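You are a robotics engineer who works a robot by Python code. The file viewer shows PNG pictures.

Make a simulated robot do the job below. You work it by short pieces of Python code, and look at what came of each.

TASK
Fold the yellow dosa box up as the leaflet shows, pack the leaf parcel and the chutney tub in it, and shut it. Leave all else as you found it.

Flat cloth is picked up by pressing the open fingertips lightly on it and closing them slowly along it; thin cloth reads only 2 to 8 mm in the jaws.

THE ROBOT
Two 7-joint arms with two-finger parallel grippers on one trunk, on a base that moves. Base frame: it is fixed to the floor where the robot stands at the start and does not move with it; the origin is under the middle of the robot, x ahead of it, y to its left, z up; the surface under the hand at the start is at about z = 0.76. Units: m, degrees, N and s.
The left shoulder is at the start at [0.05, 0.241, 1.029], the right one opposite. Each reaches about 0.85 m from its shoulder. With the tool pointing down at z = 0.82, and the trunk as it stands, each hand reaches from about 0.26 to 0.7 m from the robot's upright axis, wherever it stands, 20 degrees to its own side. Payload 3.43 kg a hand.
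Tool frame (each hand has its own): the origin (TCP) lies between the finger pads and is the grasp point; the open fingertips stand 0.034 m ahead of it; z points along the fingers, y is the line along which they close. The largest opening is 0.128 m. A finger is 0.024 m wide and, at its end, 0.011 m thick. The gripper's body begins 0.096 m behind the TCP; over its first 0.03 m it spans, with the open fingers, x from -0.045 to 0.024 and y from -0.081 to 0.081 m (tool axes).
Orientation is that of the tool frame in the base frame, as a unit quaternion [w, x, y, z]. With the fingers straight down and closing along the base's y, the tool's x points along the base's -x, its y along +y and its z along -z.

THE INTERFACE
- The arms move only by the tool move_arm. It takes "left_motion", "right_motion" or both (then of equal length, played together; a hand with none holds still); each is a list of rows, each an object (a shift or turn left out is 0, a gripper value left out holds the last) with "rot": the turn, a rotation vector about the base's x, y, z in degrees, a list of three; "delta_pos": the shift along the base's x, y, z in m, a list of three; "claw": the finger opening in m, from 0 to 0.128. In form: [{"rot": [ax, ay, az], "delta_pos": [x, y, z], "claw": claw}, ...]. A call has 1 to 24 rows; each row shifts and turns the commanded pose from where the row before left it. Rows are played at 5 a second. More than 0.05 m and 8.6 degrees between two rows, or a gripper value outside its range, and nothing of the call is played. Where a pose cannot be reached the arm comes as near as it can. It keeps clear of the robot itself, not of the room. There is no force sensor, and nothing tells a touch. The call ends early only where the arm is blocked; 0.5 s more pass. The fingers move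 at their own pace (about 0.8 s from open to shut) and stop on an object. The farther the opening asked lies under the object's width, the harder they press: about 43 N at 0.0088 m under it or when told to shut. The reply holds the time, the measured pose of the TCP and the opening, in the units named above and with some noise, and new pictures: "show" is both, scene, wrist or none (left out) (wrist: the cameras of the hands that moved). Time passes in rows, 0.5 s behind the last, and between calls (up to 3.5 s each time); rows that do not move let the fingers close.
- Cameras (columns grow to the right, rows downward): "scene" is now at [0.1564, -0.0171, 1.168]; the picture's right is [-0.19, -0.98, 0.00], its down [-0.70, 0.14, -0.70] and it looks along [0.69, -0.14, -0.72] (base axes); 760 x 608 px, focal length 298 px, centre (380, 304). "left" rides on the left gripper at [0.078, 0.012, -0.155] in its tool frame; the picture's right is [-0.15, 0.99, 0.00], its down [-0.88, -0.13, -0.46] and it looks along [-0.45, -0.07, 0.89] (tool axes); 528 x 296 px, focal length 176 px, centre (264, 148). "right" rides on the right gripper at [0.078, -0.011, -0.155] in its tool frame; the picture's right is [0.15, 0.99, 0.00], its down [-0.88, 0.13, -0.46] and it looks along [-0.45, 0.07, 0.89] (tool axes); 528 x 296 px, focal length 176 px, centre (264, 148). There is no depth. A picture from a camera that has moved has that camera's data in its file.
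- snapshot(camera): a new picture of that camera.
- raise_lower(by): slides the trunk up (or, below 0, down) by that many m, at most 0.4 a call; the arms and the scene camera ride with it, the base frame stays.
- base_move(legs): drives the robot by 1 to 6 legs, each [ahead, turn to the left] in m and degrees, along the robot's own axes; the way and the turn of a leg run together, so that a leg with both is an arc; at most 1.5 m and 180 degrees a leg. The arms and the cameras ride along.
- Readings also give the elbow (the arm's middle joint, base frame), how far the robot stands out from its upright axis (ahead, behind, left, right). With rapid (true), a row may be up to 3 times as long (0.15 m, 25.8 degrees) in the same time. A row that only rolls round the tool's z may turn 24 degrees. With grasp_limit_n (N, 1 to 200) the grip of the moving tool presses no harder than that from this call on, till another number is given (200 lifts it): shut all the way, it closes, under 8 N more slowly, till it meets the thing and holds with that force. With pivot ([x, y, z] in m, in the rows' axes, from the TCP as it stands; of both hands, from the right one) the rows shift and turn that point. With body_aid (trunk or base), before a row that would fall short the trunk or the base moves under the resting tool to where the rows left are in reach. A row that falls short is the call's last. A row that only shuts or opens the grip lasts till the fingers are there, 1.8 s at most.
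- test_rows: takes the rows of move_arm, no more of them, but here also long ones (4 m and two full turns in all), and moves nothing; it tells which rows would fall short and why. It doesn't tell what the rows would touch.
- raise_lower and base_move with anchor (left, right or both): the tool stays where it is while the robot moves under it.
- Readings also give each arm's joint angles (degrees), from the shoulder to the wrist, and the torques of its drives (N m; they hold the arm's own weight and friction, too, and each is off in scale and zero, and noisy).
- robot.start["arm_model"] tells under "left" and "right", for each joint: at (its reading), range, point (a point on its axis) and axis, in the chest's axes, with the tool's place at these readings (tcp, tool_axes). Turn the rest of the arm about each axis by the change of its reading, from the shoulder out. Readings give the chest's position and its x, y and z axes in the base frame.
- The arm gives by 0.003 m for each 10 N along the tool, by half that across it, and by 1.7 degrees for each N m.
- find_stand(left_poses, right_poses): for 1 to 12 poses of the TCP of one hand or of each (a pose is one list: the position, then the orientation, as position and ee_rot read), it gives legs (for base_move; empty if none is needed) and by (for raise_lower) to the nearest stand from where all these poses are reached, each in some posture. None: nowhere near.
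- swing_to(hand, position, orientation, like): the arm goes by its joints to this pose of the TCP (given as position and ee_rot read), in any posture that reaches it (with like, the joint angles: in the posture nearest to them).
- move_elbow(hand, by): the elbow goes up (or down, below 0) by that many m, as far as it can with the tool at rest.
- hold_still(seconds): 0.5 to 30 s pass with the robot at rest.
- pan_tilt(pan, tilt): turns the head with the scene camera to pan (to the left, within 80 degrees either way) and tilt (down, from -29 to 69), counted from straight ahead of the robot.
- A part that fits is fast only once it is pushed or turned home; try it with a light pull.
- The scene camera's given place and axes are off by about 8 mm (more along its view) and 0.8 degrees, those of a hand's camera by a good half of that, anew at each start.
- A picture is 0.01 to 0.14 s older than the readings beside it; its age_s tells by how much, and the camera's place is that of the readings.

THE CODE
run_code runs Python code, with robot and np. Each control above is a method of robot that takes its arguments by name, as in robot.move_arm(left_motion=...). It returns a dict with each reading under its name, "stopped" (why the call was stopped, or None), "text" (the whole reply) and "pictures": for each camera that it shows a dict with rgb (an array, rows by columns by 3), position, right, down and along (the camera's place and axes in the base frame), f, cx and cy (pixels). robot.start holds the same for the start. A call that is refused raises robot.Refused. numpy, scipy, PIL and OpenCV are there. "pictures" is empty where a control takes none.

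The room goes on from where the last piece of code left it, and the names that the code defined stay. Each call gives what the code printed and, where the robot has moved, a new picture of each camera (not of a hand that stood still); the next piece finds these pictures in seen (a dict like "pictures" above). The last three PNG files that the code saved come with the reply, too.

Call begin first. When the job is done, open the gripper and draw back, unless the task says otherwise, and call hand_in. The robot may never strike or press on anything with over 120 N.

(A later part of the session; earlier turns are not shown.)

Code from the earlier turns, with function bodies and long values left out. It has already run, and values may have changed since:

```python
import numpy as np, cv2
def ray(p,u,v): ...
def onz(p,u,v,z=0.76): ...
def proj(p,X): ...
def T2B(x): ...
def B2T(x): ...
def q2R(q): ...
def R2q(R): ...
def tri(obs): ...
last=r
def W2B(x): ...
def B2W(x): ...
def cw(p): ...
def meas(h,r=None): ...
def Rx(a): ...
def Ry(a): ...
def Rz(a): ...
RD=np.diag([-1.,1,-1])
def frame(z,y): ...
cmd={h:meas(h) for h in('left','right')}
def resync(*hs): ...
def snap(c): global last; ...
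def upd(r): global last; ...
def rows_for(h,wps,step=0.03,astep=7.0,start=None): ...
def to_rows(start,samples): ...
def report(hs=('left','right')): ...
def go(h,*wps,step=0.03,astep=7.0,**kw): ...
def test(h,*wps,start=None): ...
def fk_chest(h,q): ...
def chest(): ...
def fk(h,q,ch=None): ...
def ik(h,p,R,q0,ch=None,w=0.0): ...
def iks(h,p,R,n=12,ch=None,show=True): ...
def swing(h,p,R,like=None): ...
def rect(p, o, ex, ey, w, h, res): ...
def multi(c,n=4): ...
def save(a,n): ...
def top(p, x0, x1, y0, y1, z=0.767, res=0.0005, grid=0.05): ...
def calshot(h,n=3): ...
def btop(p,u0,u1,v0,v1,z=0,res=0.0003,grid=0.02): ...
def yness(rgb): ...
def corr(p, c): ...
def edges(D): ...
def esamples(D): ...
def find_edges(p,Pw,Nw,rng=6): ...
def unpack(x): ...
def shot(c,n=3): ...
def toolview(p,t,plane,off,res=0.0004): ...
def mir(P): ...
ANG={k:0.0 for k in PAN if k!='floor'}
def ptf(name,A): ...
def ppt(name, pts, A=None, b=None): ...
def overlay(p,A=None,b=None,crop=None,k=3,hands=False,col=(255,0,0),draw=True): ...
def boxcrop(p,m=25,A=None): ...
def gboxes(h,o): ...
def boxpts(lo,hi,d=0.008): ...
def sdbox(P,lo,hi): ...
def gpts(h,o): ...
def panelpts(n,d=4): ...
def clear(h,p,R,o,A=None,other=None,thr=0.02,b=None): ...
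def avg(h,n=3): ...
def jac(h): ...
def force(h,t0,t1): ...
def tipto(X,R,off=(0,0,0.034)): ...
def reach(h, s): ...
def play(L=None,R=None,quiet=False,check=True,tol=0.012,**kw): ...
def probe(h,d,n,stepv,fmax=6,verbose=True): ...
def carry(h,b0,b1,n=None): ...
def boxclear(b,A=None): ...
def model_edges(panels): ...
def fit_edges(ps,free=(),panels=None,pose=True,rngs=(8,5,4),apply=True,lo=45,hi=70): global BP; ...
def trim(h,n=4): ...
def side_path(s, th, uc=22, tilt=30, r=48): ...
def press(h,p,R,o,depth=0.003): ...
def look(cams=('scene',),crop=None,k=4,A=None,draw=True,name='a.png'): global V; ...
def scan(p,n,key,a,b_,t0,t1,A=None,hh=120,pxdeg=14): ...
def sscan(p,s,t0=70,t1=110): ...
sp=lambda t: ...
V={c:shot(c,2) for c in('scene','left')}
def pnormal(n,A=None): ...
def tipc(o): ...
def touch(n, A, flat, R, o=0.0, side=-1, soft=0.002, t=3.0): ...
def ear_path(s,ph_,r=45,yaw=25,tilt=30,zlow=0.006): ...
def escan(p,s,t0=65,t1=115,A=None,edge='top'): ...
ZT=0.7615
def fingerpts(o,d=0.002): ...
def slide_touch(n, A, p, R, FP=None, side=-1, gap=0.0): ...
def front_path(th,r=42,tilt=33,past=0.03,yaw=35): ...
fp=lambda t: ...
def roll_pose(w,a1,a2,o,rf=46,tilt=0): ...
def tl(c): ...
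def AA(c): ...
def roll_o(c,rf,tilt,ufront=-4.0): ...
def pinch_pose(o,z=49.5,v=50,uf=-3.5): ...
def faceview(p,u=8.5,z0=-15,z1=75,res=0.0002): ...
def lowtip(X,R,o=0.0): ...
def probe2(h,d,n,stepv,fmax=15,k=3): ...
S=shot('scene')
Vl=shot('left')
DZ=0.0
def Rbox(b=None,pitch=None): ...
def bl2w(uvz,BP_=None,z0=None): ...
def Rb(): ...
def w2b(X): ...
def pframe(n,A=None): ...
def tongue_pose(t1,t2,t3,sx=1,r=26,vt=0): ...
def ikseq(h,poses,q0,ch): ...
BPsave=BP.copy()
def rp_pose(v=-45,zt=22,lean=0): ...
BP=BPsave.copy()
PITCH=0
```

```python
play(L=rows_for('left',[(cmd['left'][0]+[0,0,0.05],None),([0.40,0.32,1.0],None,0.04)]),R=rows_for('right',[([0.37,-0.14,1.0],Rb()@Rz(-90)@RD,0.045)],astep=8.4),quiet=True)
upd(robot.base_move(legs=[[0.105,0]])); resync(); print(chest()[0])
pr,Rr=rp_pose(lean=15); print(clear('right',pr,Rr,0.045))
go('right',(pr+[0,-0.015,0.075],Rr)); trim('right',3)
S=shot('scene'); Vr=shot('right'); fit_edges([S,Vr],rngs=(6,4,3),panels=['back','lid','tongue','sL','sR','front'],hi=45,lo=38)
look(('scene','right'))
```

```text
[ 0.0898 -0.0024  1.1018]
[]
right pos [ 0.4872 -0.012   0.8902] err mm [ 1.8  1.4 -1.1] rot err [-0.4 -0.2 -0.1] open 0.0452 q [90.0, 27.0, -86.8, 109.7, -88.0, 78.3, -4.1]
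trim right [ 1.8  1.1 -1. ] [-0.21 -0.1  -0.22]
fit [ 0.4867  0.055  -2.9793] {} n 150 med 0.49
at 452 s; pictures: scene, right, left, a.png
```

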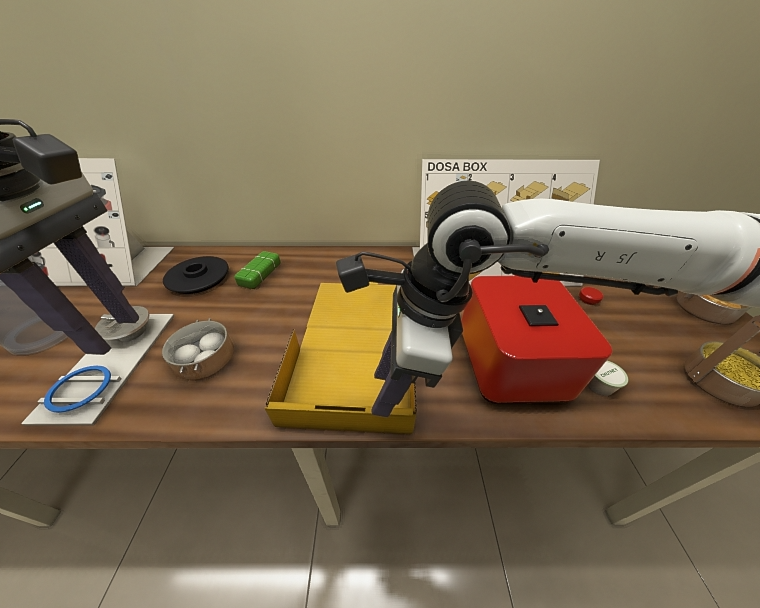

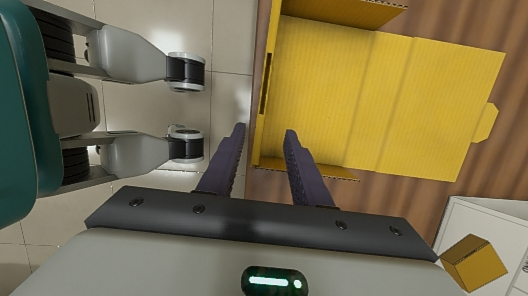

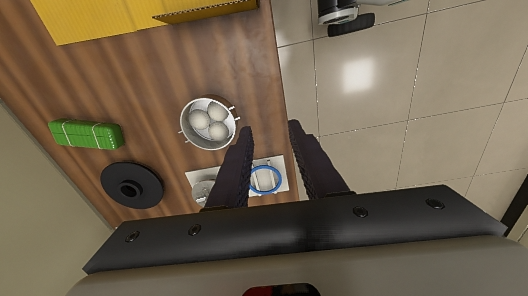

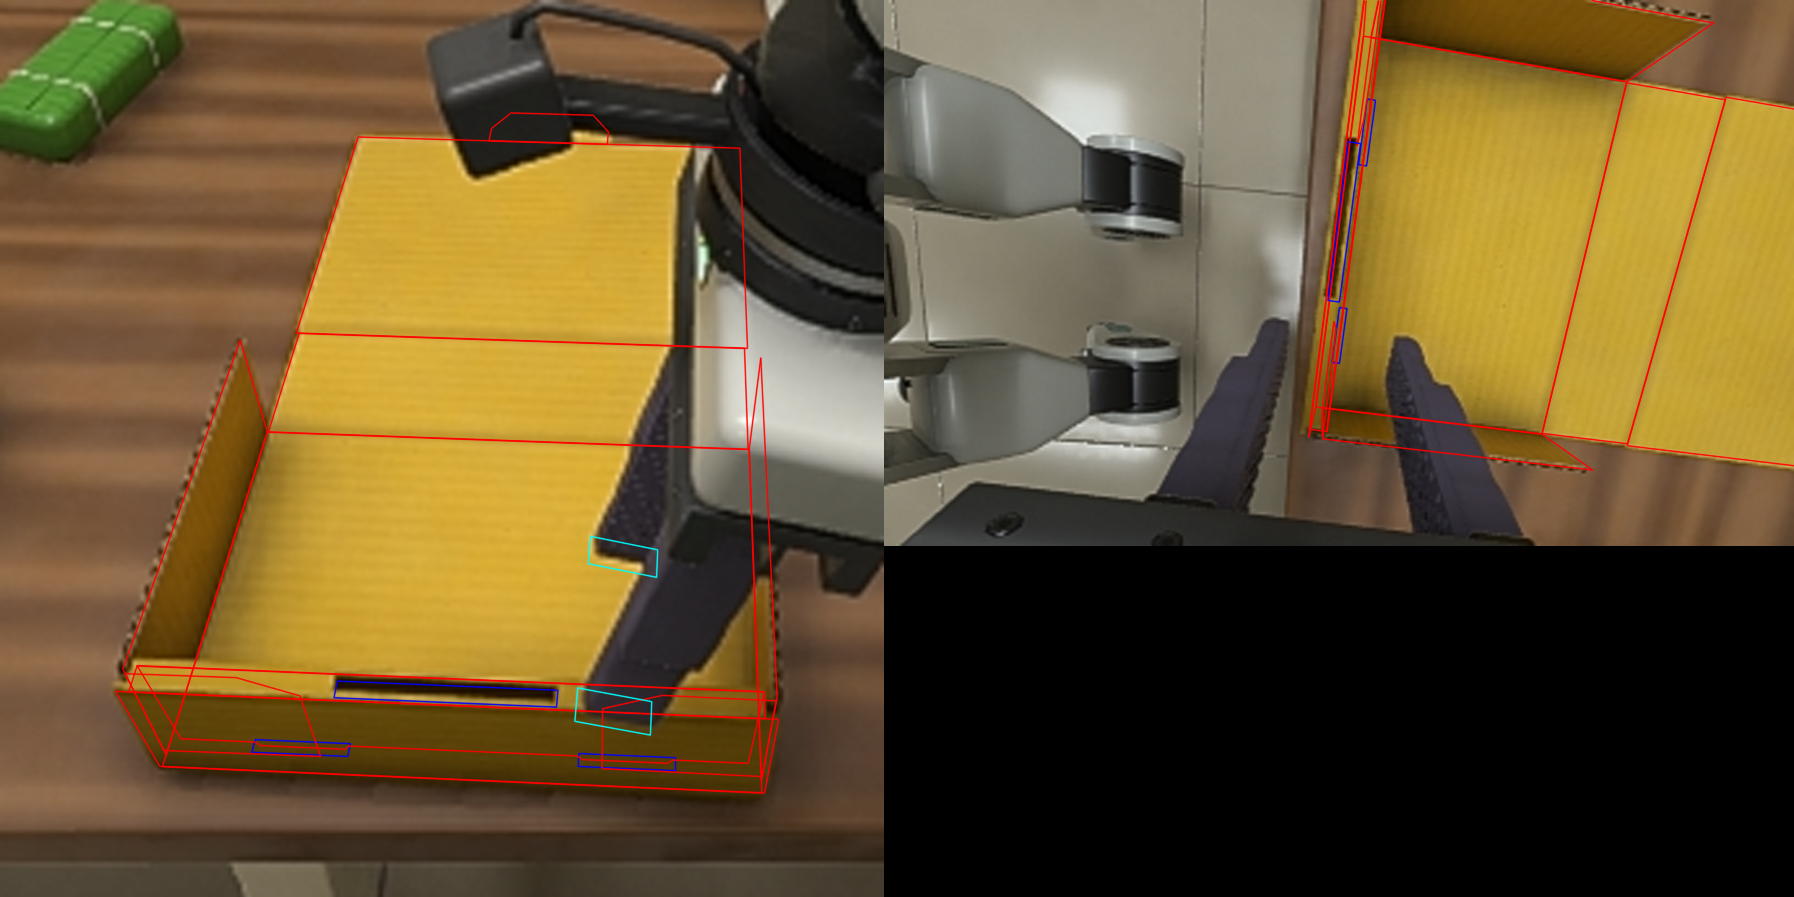

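```python
pr,Rr=rp_pose(lean=15); pr=pr+Rb()@[-0.001,0,0]
go('right',(pr,Rr,0.04),step=0.015,quiet=True)
go('right',(None,None,0.02),(None,None,0.02),(None,None,0.006),(None,None,0.006),(None,None,0.006),(None,None,0.006),check=False,grasp_limit_n=28)
def boxmove(h,b1,pitch1,dz1,n=None):
    # samples that carry the box, held by hand h, to a new pose; sets the model's pose
    global BP,PITCH,DZ
    p,R=cmd[h]; pl_=w2b(p)/1000; Rl_=Rb().T@R; b0=BP.copy(); p0_,d0=PITCH,DZ; b1=np.array(b1,float)
    n=n or int(max(np.linalg.norm((b1-b0)[:2])/0.012,abs(b1[2]-b0[2])/3,abs(pitch1-p0_)/3,abs(dz1-d0)/0.01))+1; out=[]
    for i in range(1,n+1):
        t=i/n; BP=b0+(b1-b0)*t; PITCH=p0_+(pitch1-p0_)*t; DZ=d0+(dz1-d0)*t; out.append((bl2w(pl_),Rb()@Rl_,None))
    return out
play(R=boxmove('right',BP,15,0.004))
ANG['front']=89
look(('scene','right'),A={'back':-4,'lid':-2})
```

```text
right pos [ 0.4843 -0.0002  0.818 ] err mm [-0.  -1.5  1.7] rot err [ 0.2 -0.   0.2] open 0.011 q [82.8, 24.8, -93.1, 107.7, -97.0, 71.1, -4.1]
right pos [0.4703 0.0003 0.8214] err mm [ 0.7 -1.7  1.8] rot err [0.1 0.2 0.2] open 0.0109 q [84.2, 25.0, -97.4, 121.5, -117.4, 72.3, 11.6]
at 458 s; pictures: scene, right, a.png
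```

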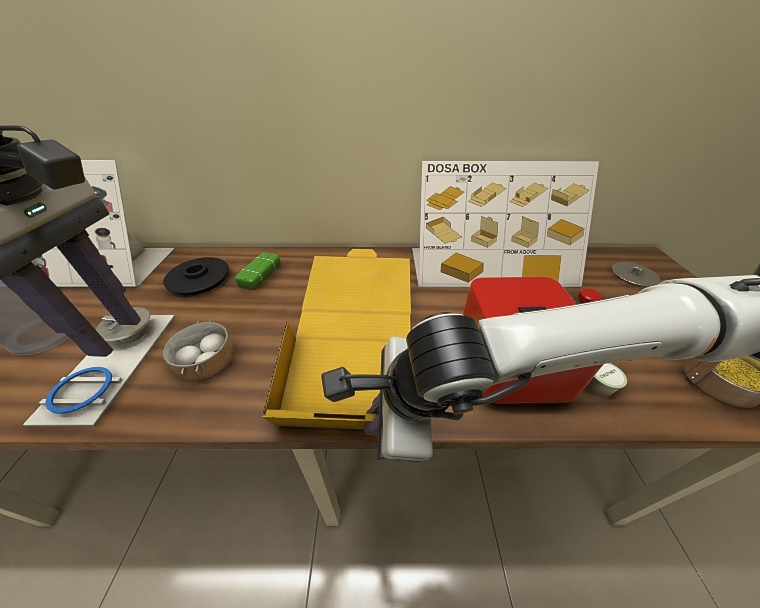

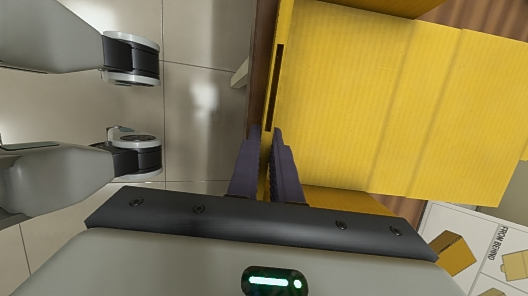

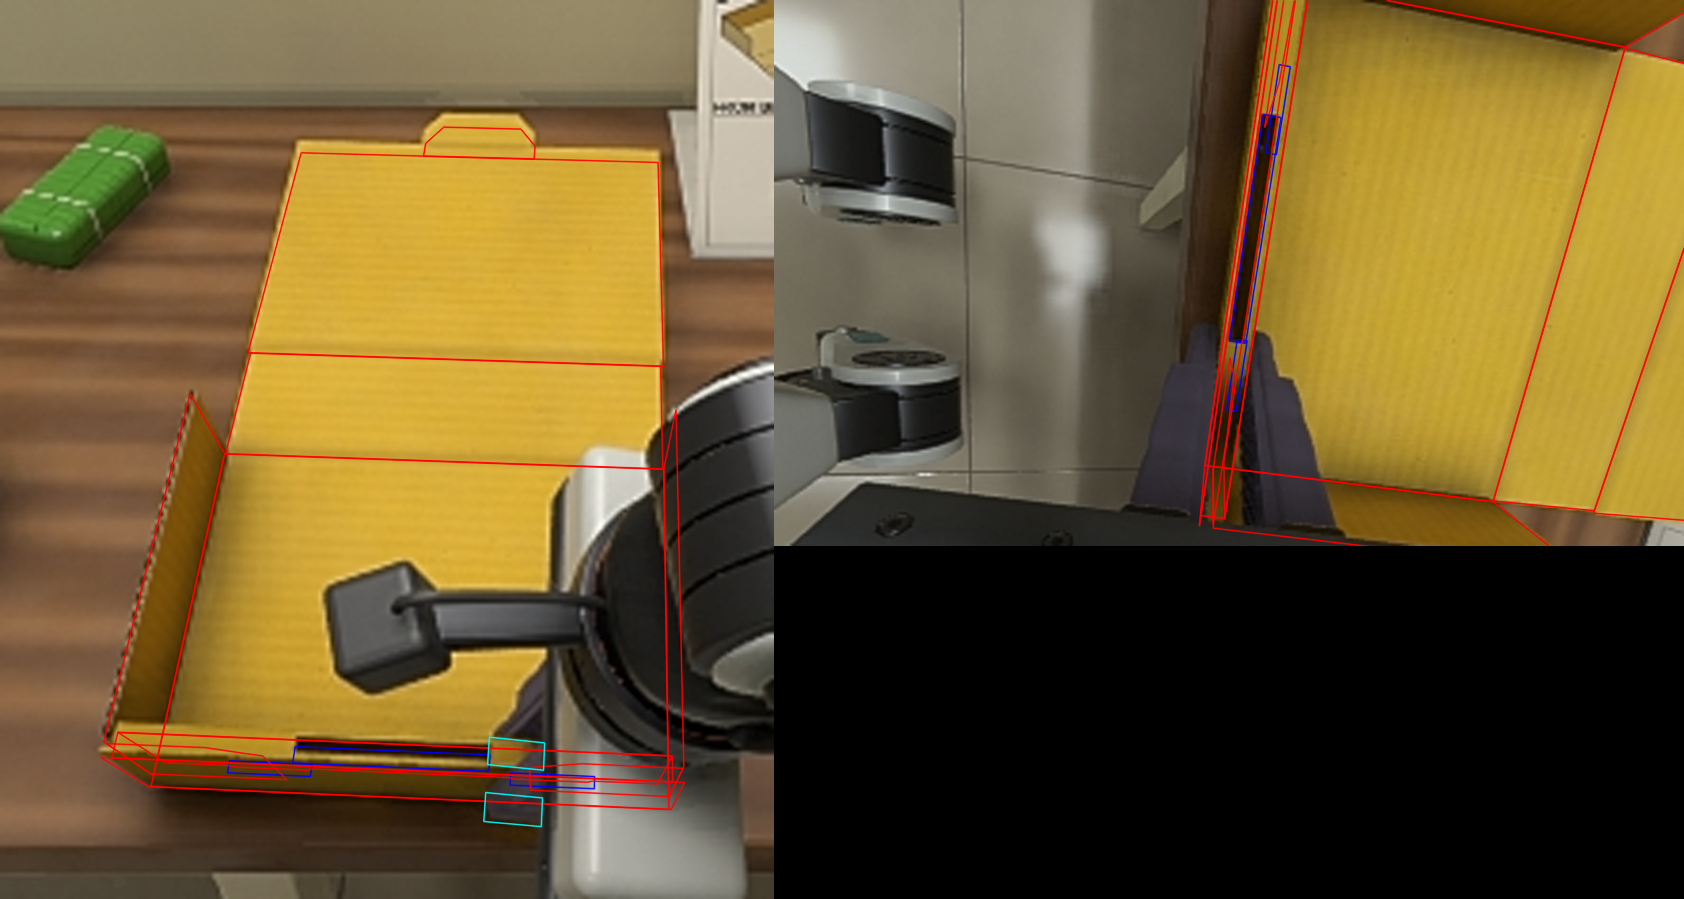

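```python
sv=(BP.copy(),PITCH,DZ); BP=np.array([0.48,0.0,30.0]); PITCH=30
pt,Rt=tongue_pose(-2.5,-1.5,0,-1); BP,PITCH,DZ=sv
pre=pt-Rt[:,2]*0.13+[-0.04,0,0.1]; print(pt,pre)
q,e,m=ik('left',pre,Rt,np.array([77,45,-96,55,15,52,136.]),w=1); print(q,e,m)
q0=np.array(last['left_joint angles'])
for t in np.linspace(0,1,7):
    p_,R_,pts=fk('left',q0+(q-q0)*t); print(p_.round(2),R_[:,2].round(2),pts[5].round(2),clear('left',p_,R_,0.04,thr=0.05))
```

```text
[0.7743 0.2092 0.9574] [0.6693 0.3218 1.0574]
[ 85.314   72.5941 -92.7092  76.8484   5.2572  55.8429 145.1558] 0.004474458108181098 26.84415158473439
[0.51 0.32 1.  ] [-0.01  0.   -1.  ] [0.51 0.32 1.24] []
[0.5  0.28 0.99] [-0.13 -0.29 -0.95] [0.53 0.35 1.21] []
[0.5  0.25 0.99] [-0.18 -0.57 -0.8 ] [0.55 0.38 1.18] []
[0.53 0.23 1.01] [-0.12 -0.8  -0.59] [0.56 0.42 1.15] []
[0.57 0.23 1.03] [ 0.02 -0.93 -0.36] [0.56 0.45 1.12] []
[0.62 0.26 1.05] [ 0.25 -0.96 -0.15] [0.56 0.49 1.09] []
[0.67 0.32 1.06] [ 0.5  -0.87 -0.  ] [0.55 0.53 1.06] []
at 458 s; pictures: none, as the robot has not moved
```

```python
swing('left',pre,Rt,q)
play(R=boxmove('right',[0.485,0.03,10.0],24,0.004)+boxmove('right',[0.48,0.0,30.0],30,0.004))
ANG.update(back=-2.5,lid=-1.5)
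go('left',(pt-Rt[:,2]*0.135,Rt,0.035)); trim('left',3)
look(('scene','left','right'))
```

```text
left pos [0.67   0.3225 1.0565] err mm [ 0.6  0.8 -0.9] rot err [-0.2 -0.2 -0.1] open 0.0397 q [80.9, 72.4, -87.0, 76.5, 3.0, 56.1, 146.4]
Traceback (most recent call last):
  File "code79", line 3, in <module>
    play(R=boxmove('right',[0.485,0.03,10.0],24,0.004)+boxmove('right',[0.48,0.0,30.0],30,0.004))
    ~~~~^^^^^^^^^^^^^^^^^^^^^^^^^^^^^^^^^^^^^^^^^^^^^^^^^^^^^^^^^^^^^^^^^^^^^^^^^^^^^^^^^^^^^^^^^
  File "code22", line 19, in play
    r=upd(robot.move_arm(**a,**kw))
          ~~~~~~~~~~~~~~^^^^^^^^^^
Refused: row 6 steps farther than a row can; nothing moved
at 462 s; pictures: scene, left
```

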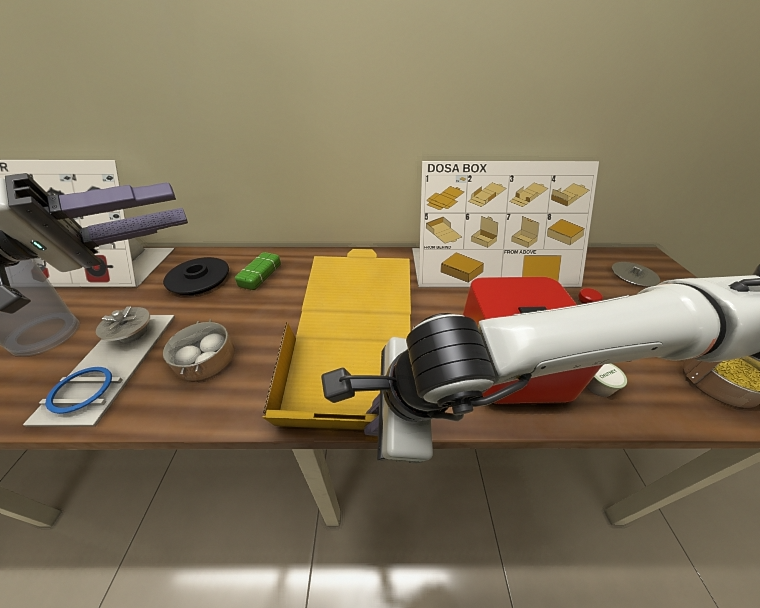

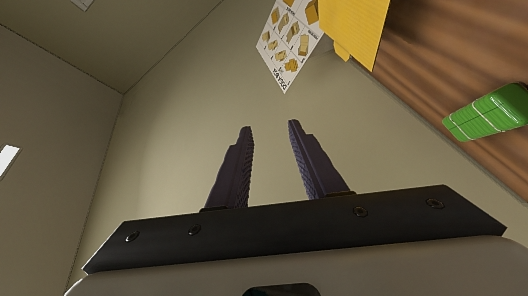

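```python
BP,PITCH,DZ=sv[0].copy(),sv[1],sv[2]
play(R=boxmove('right',[0.485,0.03,10.0],24,0.004))
play(R=boxmove('right',[0.48,0.0,30.0],30,0.004))
ANG.update(back=-2.5,lid=-1.5)
go('left',(pt-Rt[:,2]*0.135,Rt,0.035)); trim('left',3)
look(('scene','left','right'))
```

```text
right pos [ 0.4715 -0.0266  0.8179] err mm [-0.4  0.3  0.6] rot err [-0.  -0.1  0.2] open 0.0109 q [84.3, 33.9, -101.5, 129.0, -127.2, 65.8, -0.1]
right pos [ 0.4831 -0.0622  0.8184] err mm [ 0.7 -1.5  3.4] rot err [ 0.1  0.1 -0.3] open 0.011 q [88.1, 47.2, -107.3, 129.1, -121.5, 47.3, -31.3]
left pos [0.7074 0.3246 0.956 ] err mm [ 0.6 -1.5 -1.4] rot err [-0.1 -0.3 -0.2] open 0.0347 q [74.2, 60.3, -93.1, 58.0, 11.9, 64.1, 133.1]
trim left [ 0.6 -1.4 -1.3] [ 0.11 -0.22 -0.1 ]
at 468 s; pictures: scene, right, left, a.png
```

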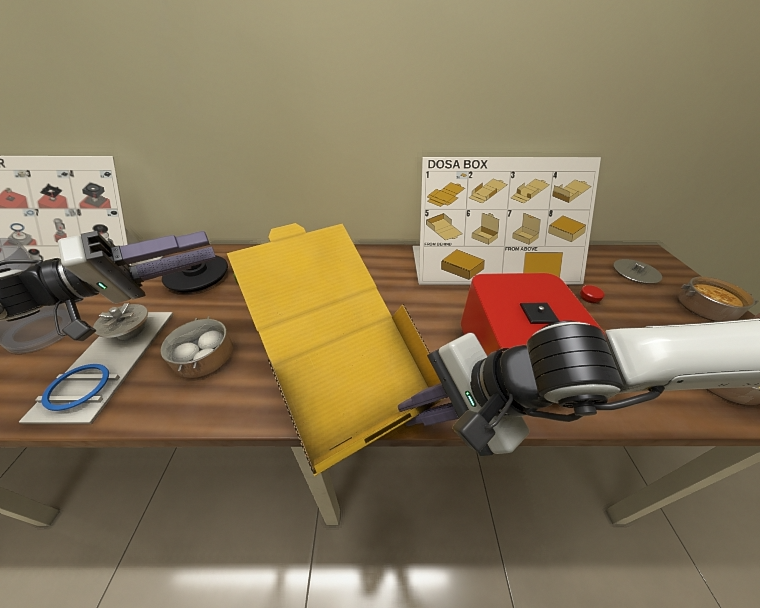

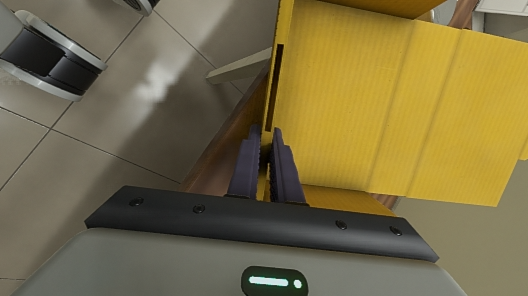

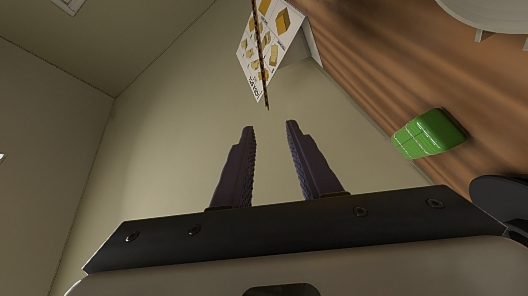

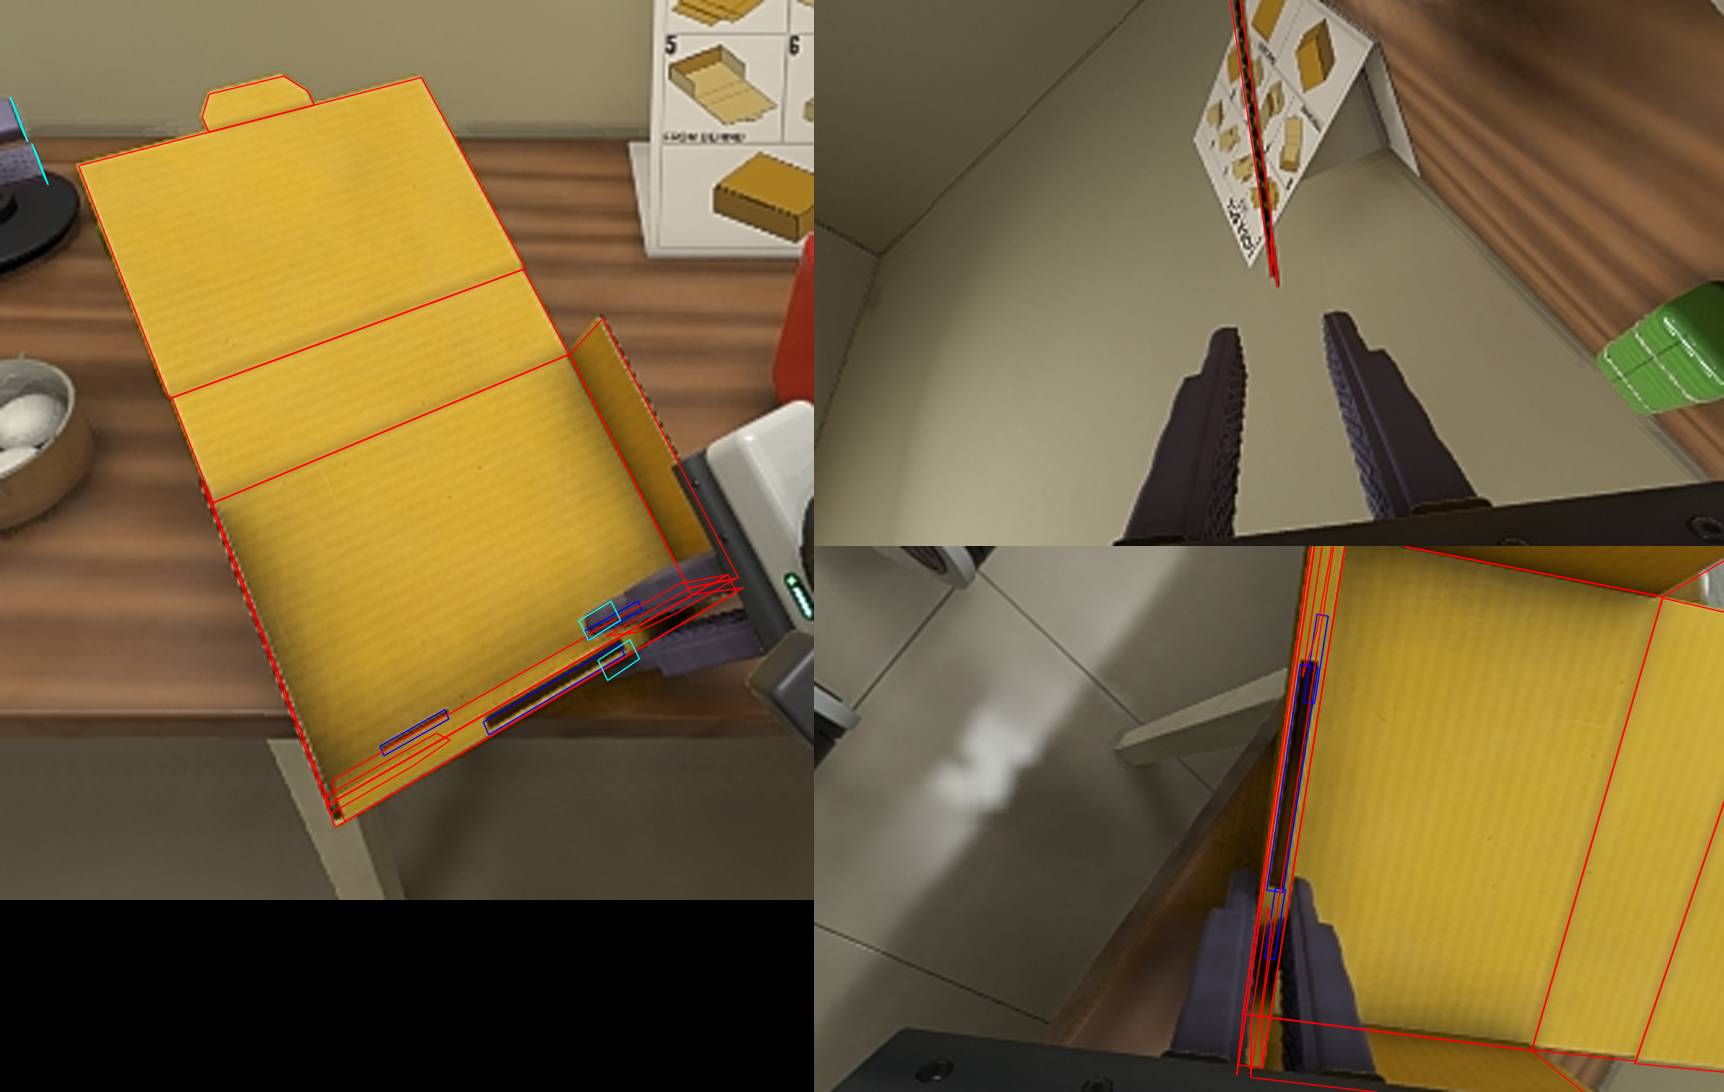

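```python
def tongue_pose(t1,t2,t3,sx=-1,r=24.5,vt=-3,skew=6):
    A={'back':t1,'lid':t2,'tongue':t3}; F=pframe('tongue',A); k=np.radians(skew)
    z=-F[:,1]*np.cos(k)-F[:,0]*np.sin(k); x=sx*(F[:,0]*np.cos(k)-F[:,1]*np.sin(k)); R=np.stack([x,np.cross(z,x),z],1)
    return tipto(ppt('tongue',(382+r,vt,0),A),R),R
def A3(c): return dict(zip(('back','lid','tongue'),c))
pt,Rt=tongue_pose(-2.3,-1.4,0)
print(clear('left',*tongue_pose(60,20,120),0.003,A3((60,20,120))))
go('left',(pt+pframe('tongue')[:,1]*0.12,Rt,0.028),(pt,Rt),step=0.02); trim('left',3)
look(('scene','left'))
```

```text
[(1.5, 'f+tip', 'tongue'), (4.7, 'f-tip', 'lid')]
left pos [0.7742 0.2082 0.9602] err mm [-2.9  1.1  0.8] rot err [-0.3  0.  -0. ] open 0.0281 q [78.4, 39.9, -95.3, 43.7, 8.7, 61.8, 137.9]
trim left [-3.1  1.4  0.8] [-0.33  0.05 -0.04]
at 472 s; pictures: scene, left, a.png
```

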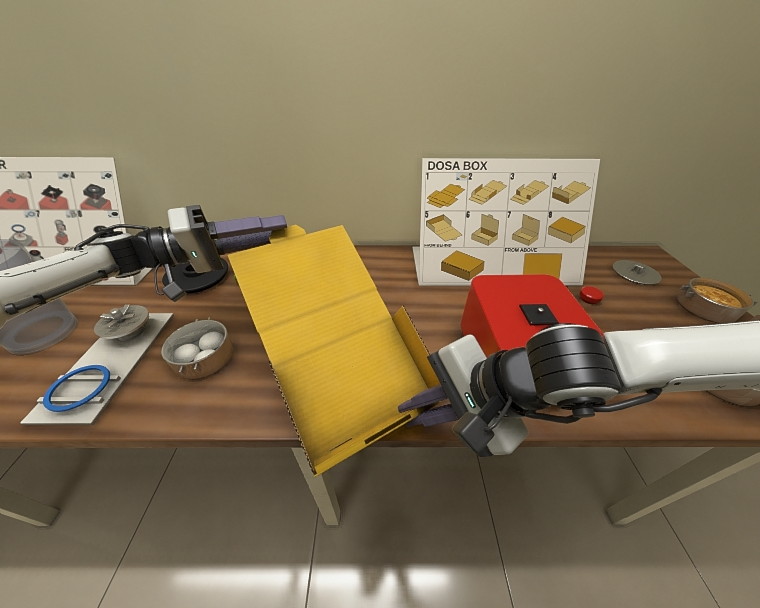

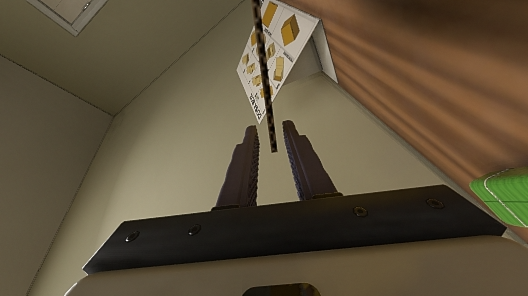

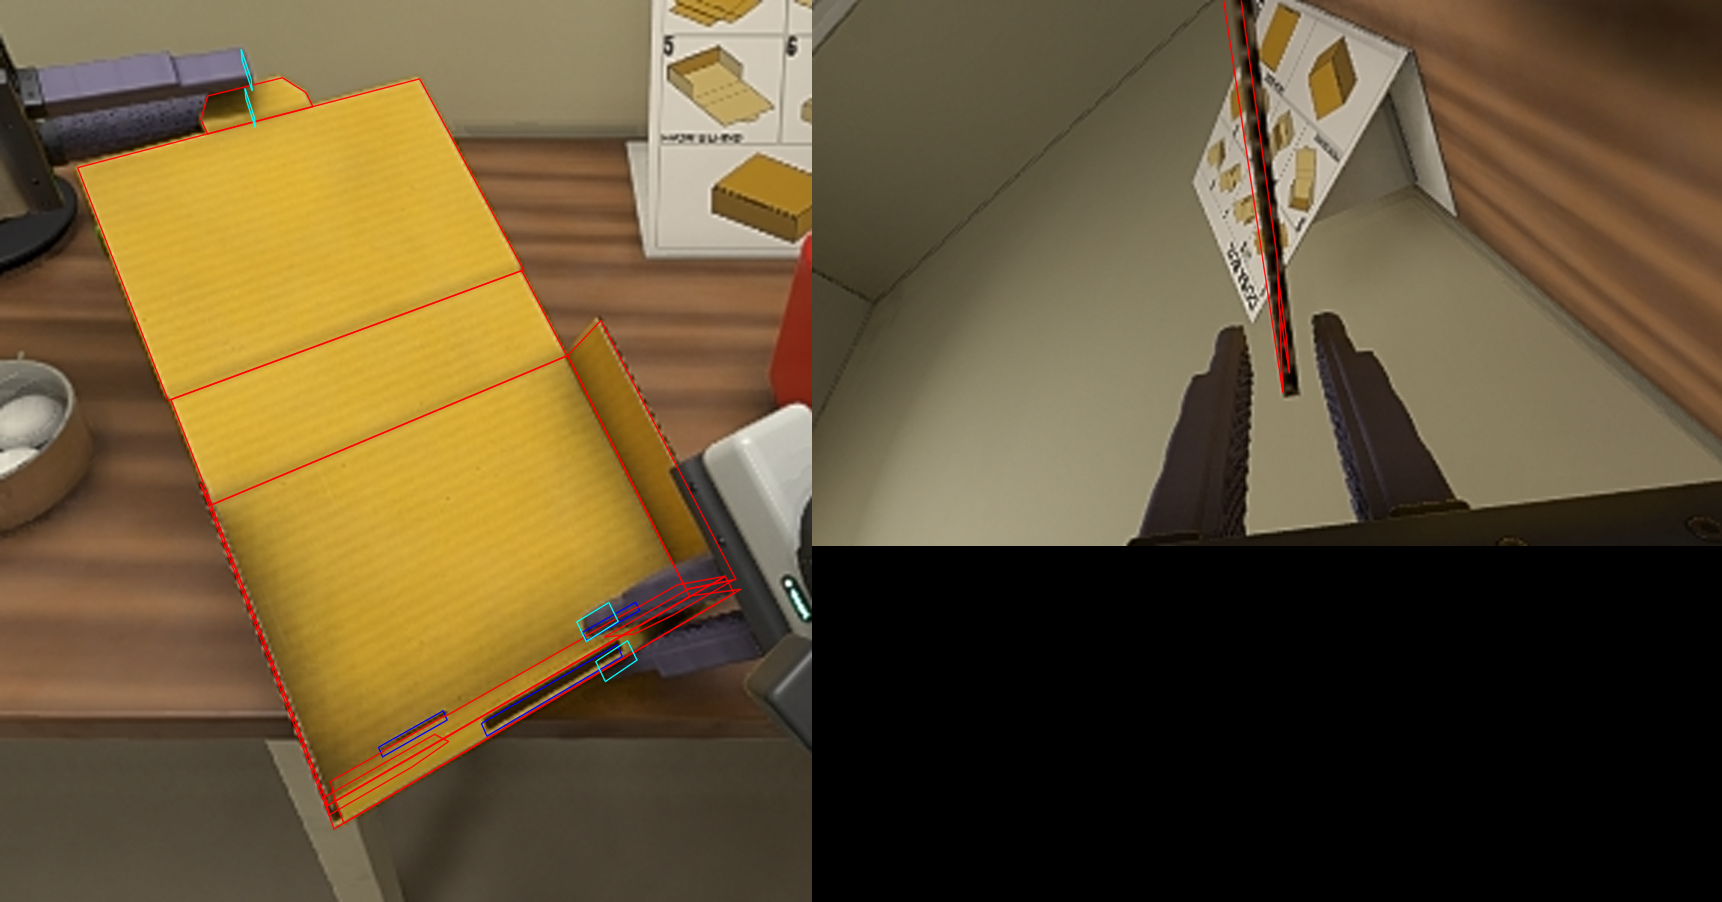

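```python
go('left',(pt,Rt),quiet=True,check=False)
go('left',(None,None,0.01),(None,None,0.01),(None,None,0.0),(None,None,0.0),(None,None,0.0),(None,None,0.0),check=False,grasp_limit_n=22)
p,R=cmd['right']; pl_=w2b(p)/1000; Rl_=Rb().T@R; Ls=[];Rs_=[]
for t in np.linspace(0,1,13)[1:]:
    PITCH=30*(1-t); DZ=0.004-0.005*t**2; c=(-2.3+34*t,-1.4+24*t,0)
    Rs_.append((bl2w(pl_),Rb()@Rl_,None)); Ls.append((*tongue_pose(*c),None))
DZ=0.0
play(L=Ls,R=Rs_); ANG.update(A3(c))
look(('scene','left','right'))
```

```text
left pos [0.779  0.2057 0.9597] err mm [ 2.  -1.4  0.3] rot err [ 0.2 -0.1  0.1] open 0.0018 q [78.6, 38.8, -95.5, 41.9, 8.4, 62.4, 138.1]
left pos [0.7468 0.1872 0.9474] err mm [ 3.3 -0.6  0.4] rot err [ 0.1 -0.   0.2] open 0.0018 q [75.5, 48.4, -90.5, 63.4, 2.8, 47.8, 110.9]
right pos [ 0.5067 -0.047   0.8184] err mm [-0.7 -0.7  3.1] rot err [0.1 0.3 0.3] open 0.0109 q [93.1, 27.4, -103.7, 98.5, -76.5, 68.2, -53.5]
at 478 s; pictures: scene, right, left, a.png
```

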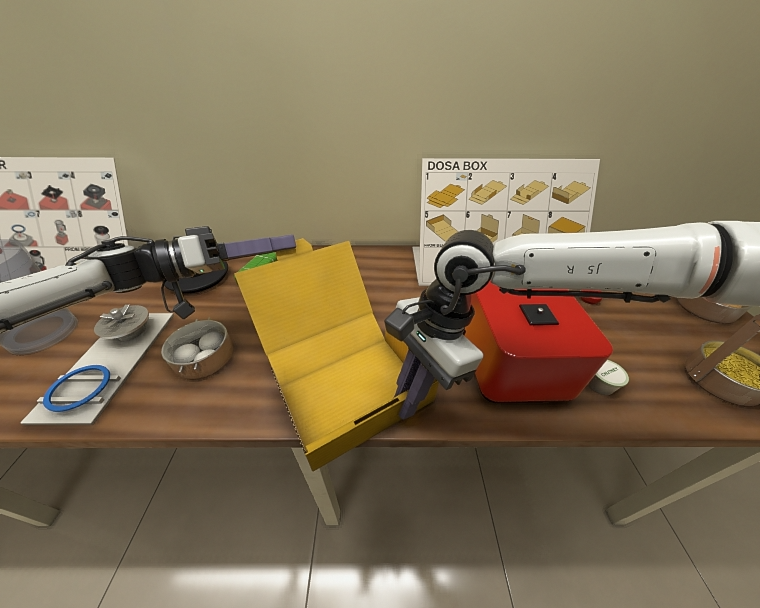

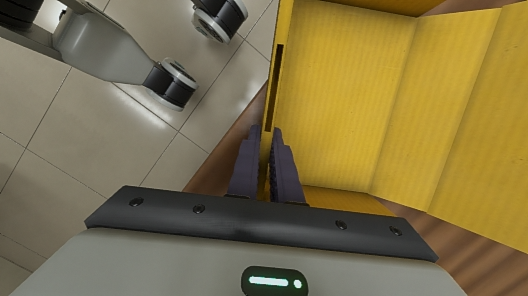

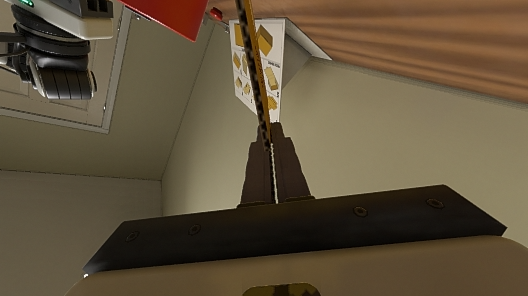

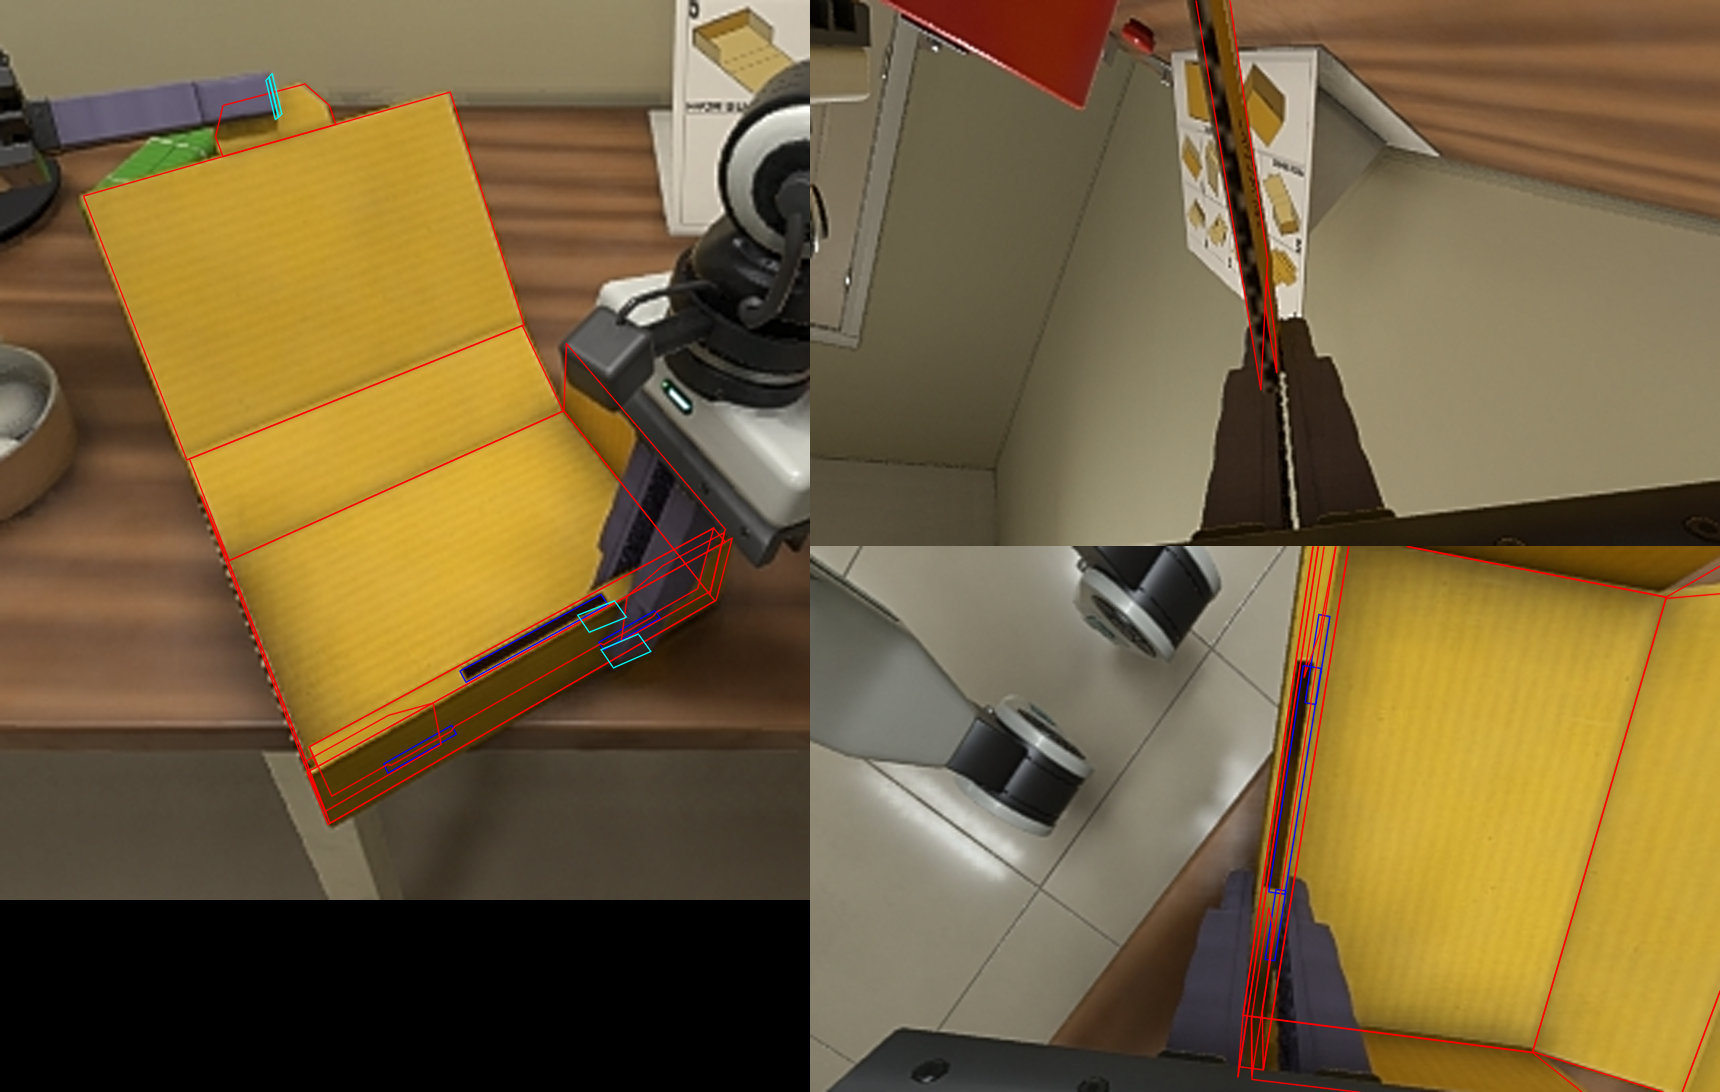

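```python
trim('left',4)
path=[(t,25,0) for t in list(range(36,87,5))+[89]]
for c in path[-3:]:
    print(c,clear('left',*tongue_pose(*c),0.003,A3(c),other=(*meas('right'),0.011))[1:],clear('right',*meas('right'),0.011,A3(c),thr=0.05)[3:])
```

```text
trim left [ 3.3 -0.8  0.4] [0.12 0.06 0.19]
(81, 25, 0) [] [(3.2, 'f+tip', 'eR'), (20.9, 'f+tip', 'floor'), (22.4, 'f+tip', 'table'), (46.1, 'wrist', 'red')]
(86, 25, 0) [] [(3.2, 'f+tip', 'eR'), (20.9, 'f+tip', 'floor'), (22.4, 'f+tip', 'table'), (46.1, 'wrist', 'red')]
(89, 25, 0) [] [(3.2, 'f+tip', 'eR'), (20.9, 'f+tip', 'floor'), (22.4, 'f+tip', 'table'), (22.9, 'body', 'lid'), (46.1, 'wrist', 'red')]
at 480 s; pictures: scene
```

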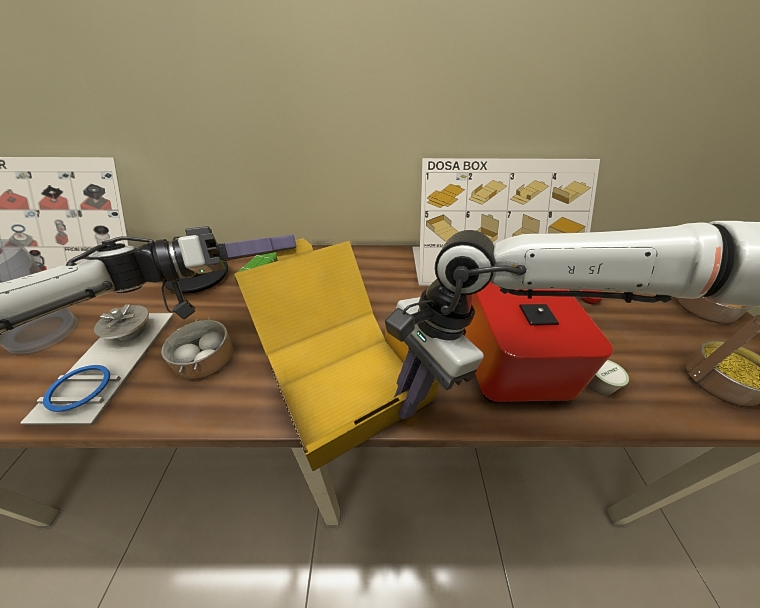

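```python
go('left',*[tongue_pose(*c) for c in path[:-2]]); ANG.update(A3(path[-3]))
look(('scene','left','right'))
```

```text
left pos [0.5642 0.0852 1.0057] err mm [-0.8  0.5  0.2] rot err [-0.  -0.3  0.7] open 0.0018 q [71.0, 70.2, -83.8, 126.8, -16.6, 0.7, 78.1]
at 482 s; pictures: scene, left, a.png
```

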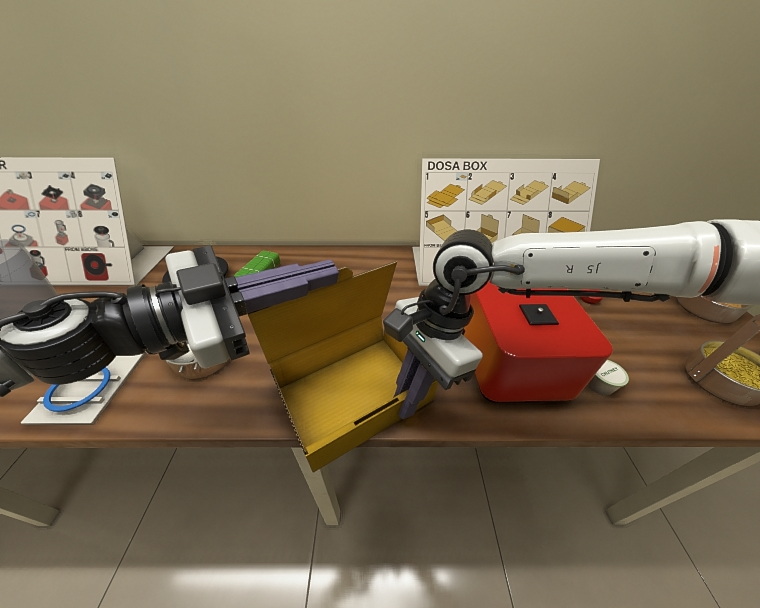

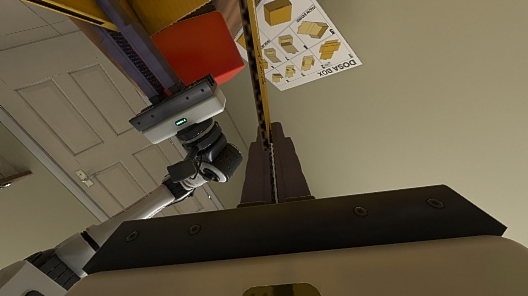

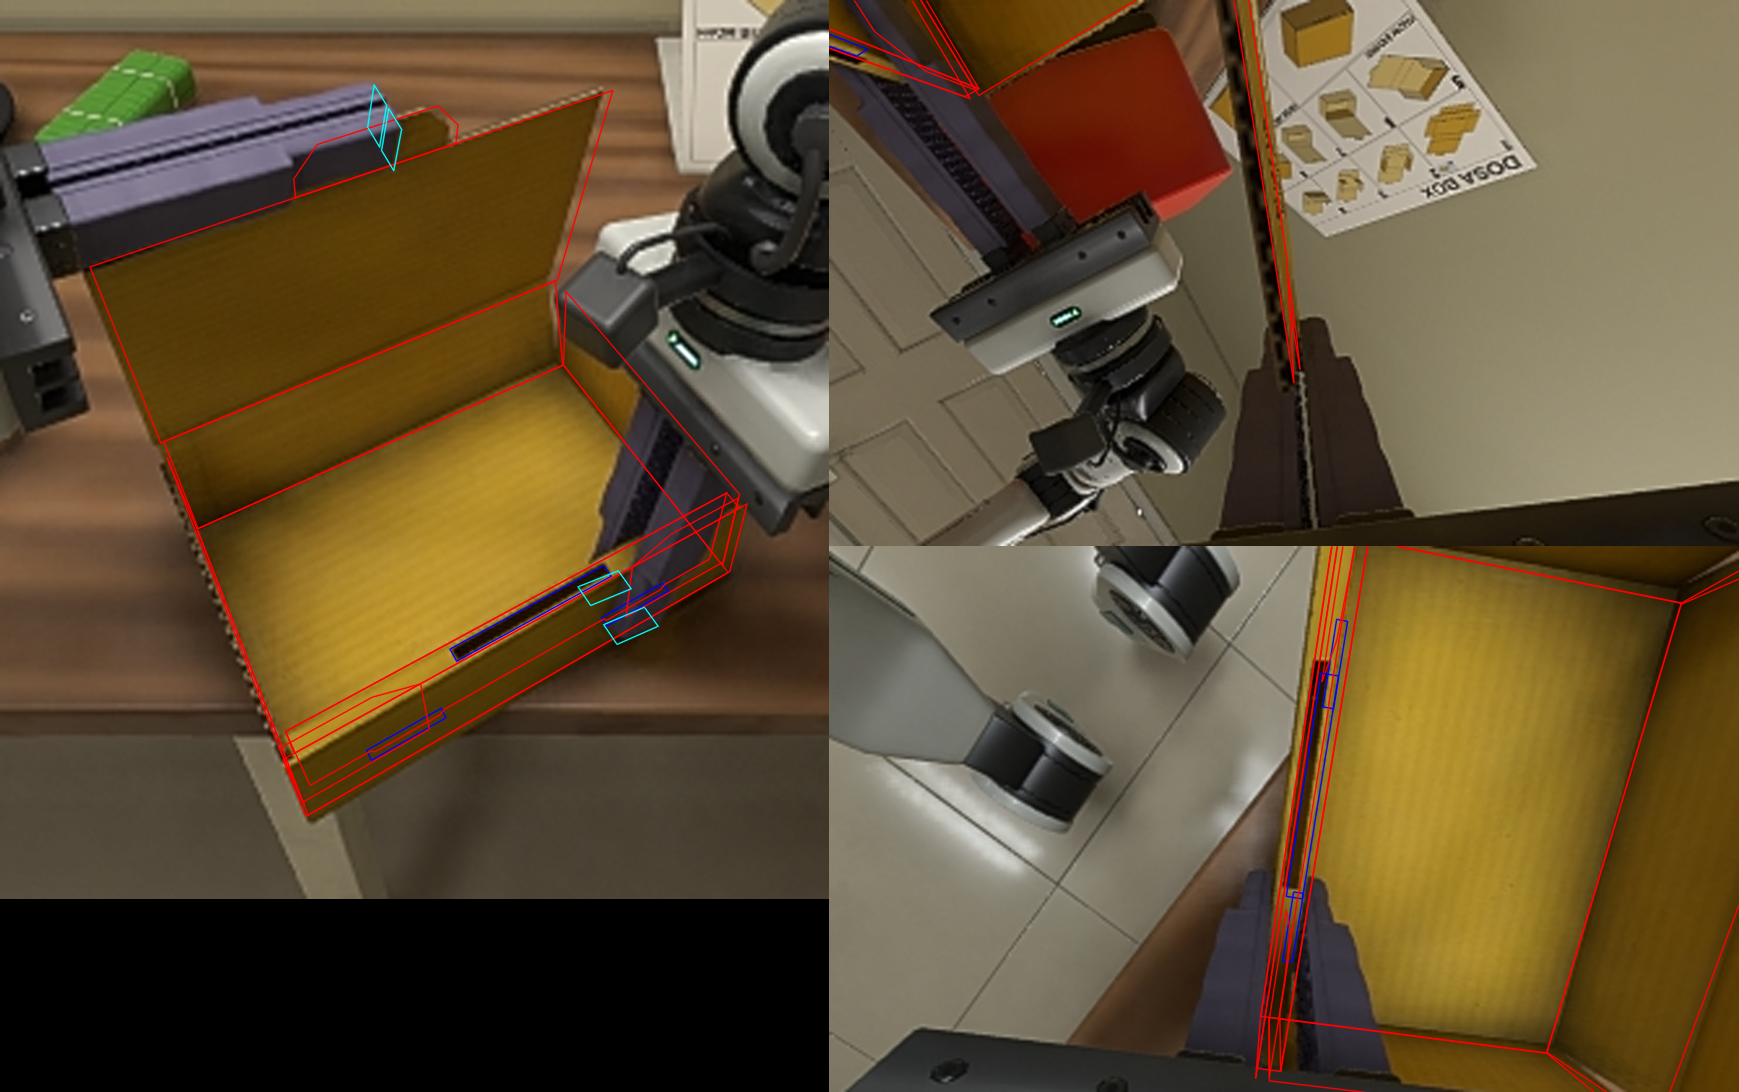

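```python
go('left',*[tongue_pose(*c) for c in [(85,25,0),(88,25,0),(90,25,0)]]); ANG.update(A3((90,25,0)))
look(('scene','left','right'))
save(overlay(V['right'],crop=(330,0,528,230),k=4,draw=False),'b.png')
pth=[(85,24,0),(78,22,0),(70,20,0),(62,17,0)]+[(62,17,t) for t in range(8,119,8)]+[(62,17,118)]
test('left',*[tongue_pose(*c) for c in pth])
print(clear('left',*tongue_pose(*pth[-1]),0.003,A3(pth[-1]),other=(*meas('right'),0.011)))
```

```text
left pos [0.5297 0.065  0.996 ] err mm [-2.7 -0.8  0.1] rot err [ 0.1 -0.3  0.6] open 0.0018 q [68.1, 70.1, -85.2, 134.2, -22.2, -8.2, 71.3]
every row is in reach
[(1.5, 'f-tip', 'tongue'), (5.3, 'f-tip', 'lid')]
at 483 s; pictures: scene, left, a.png, b.png
```

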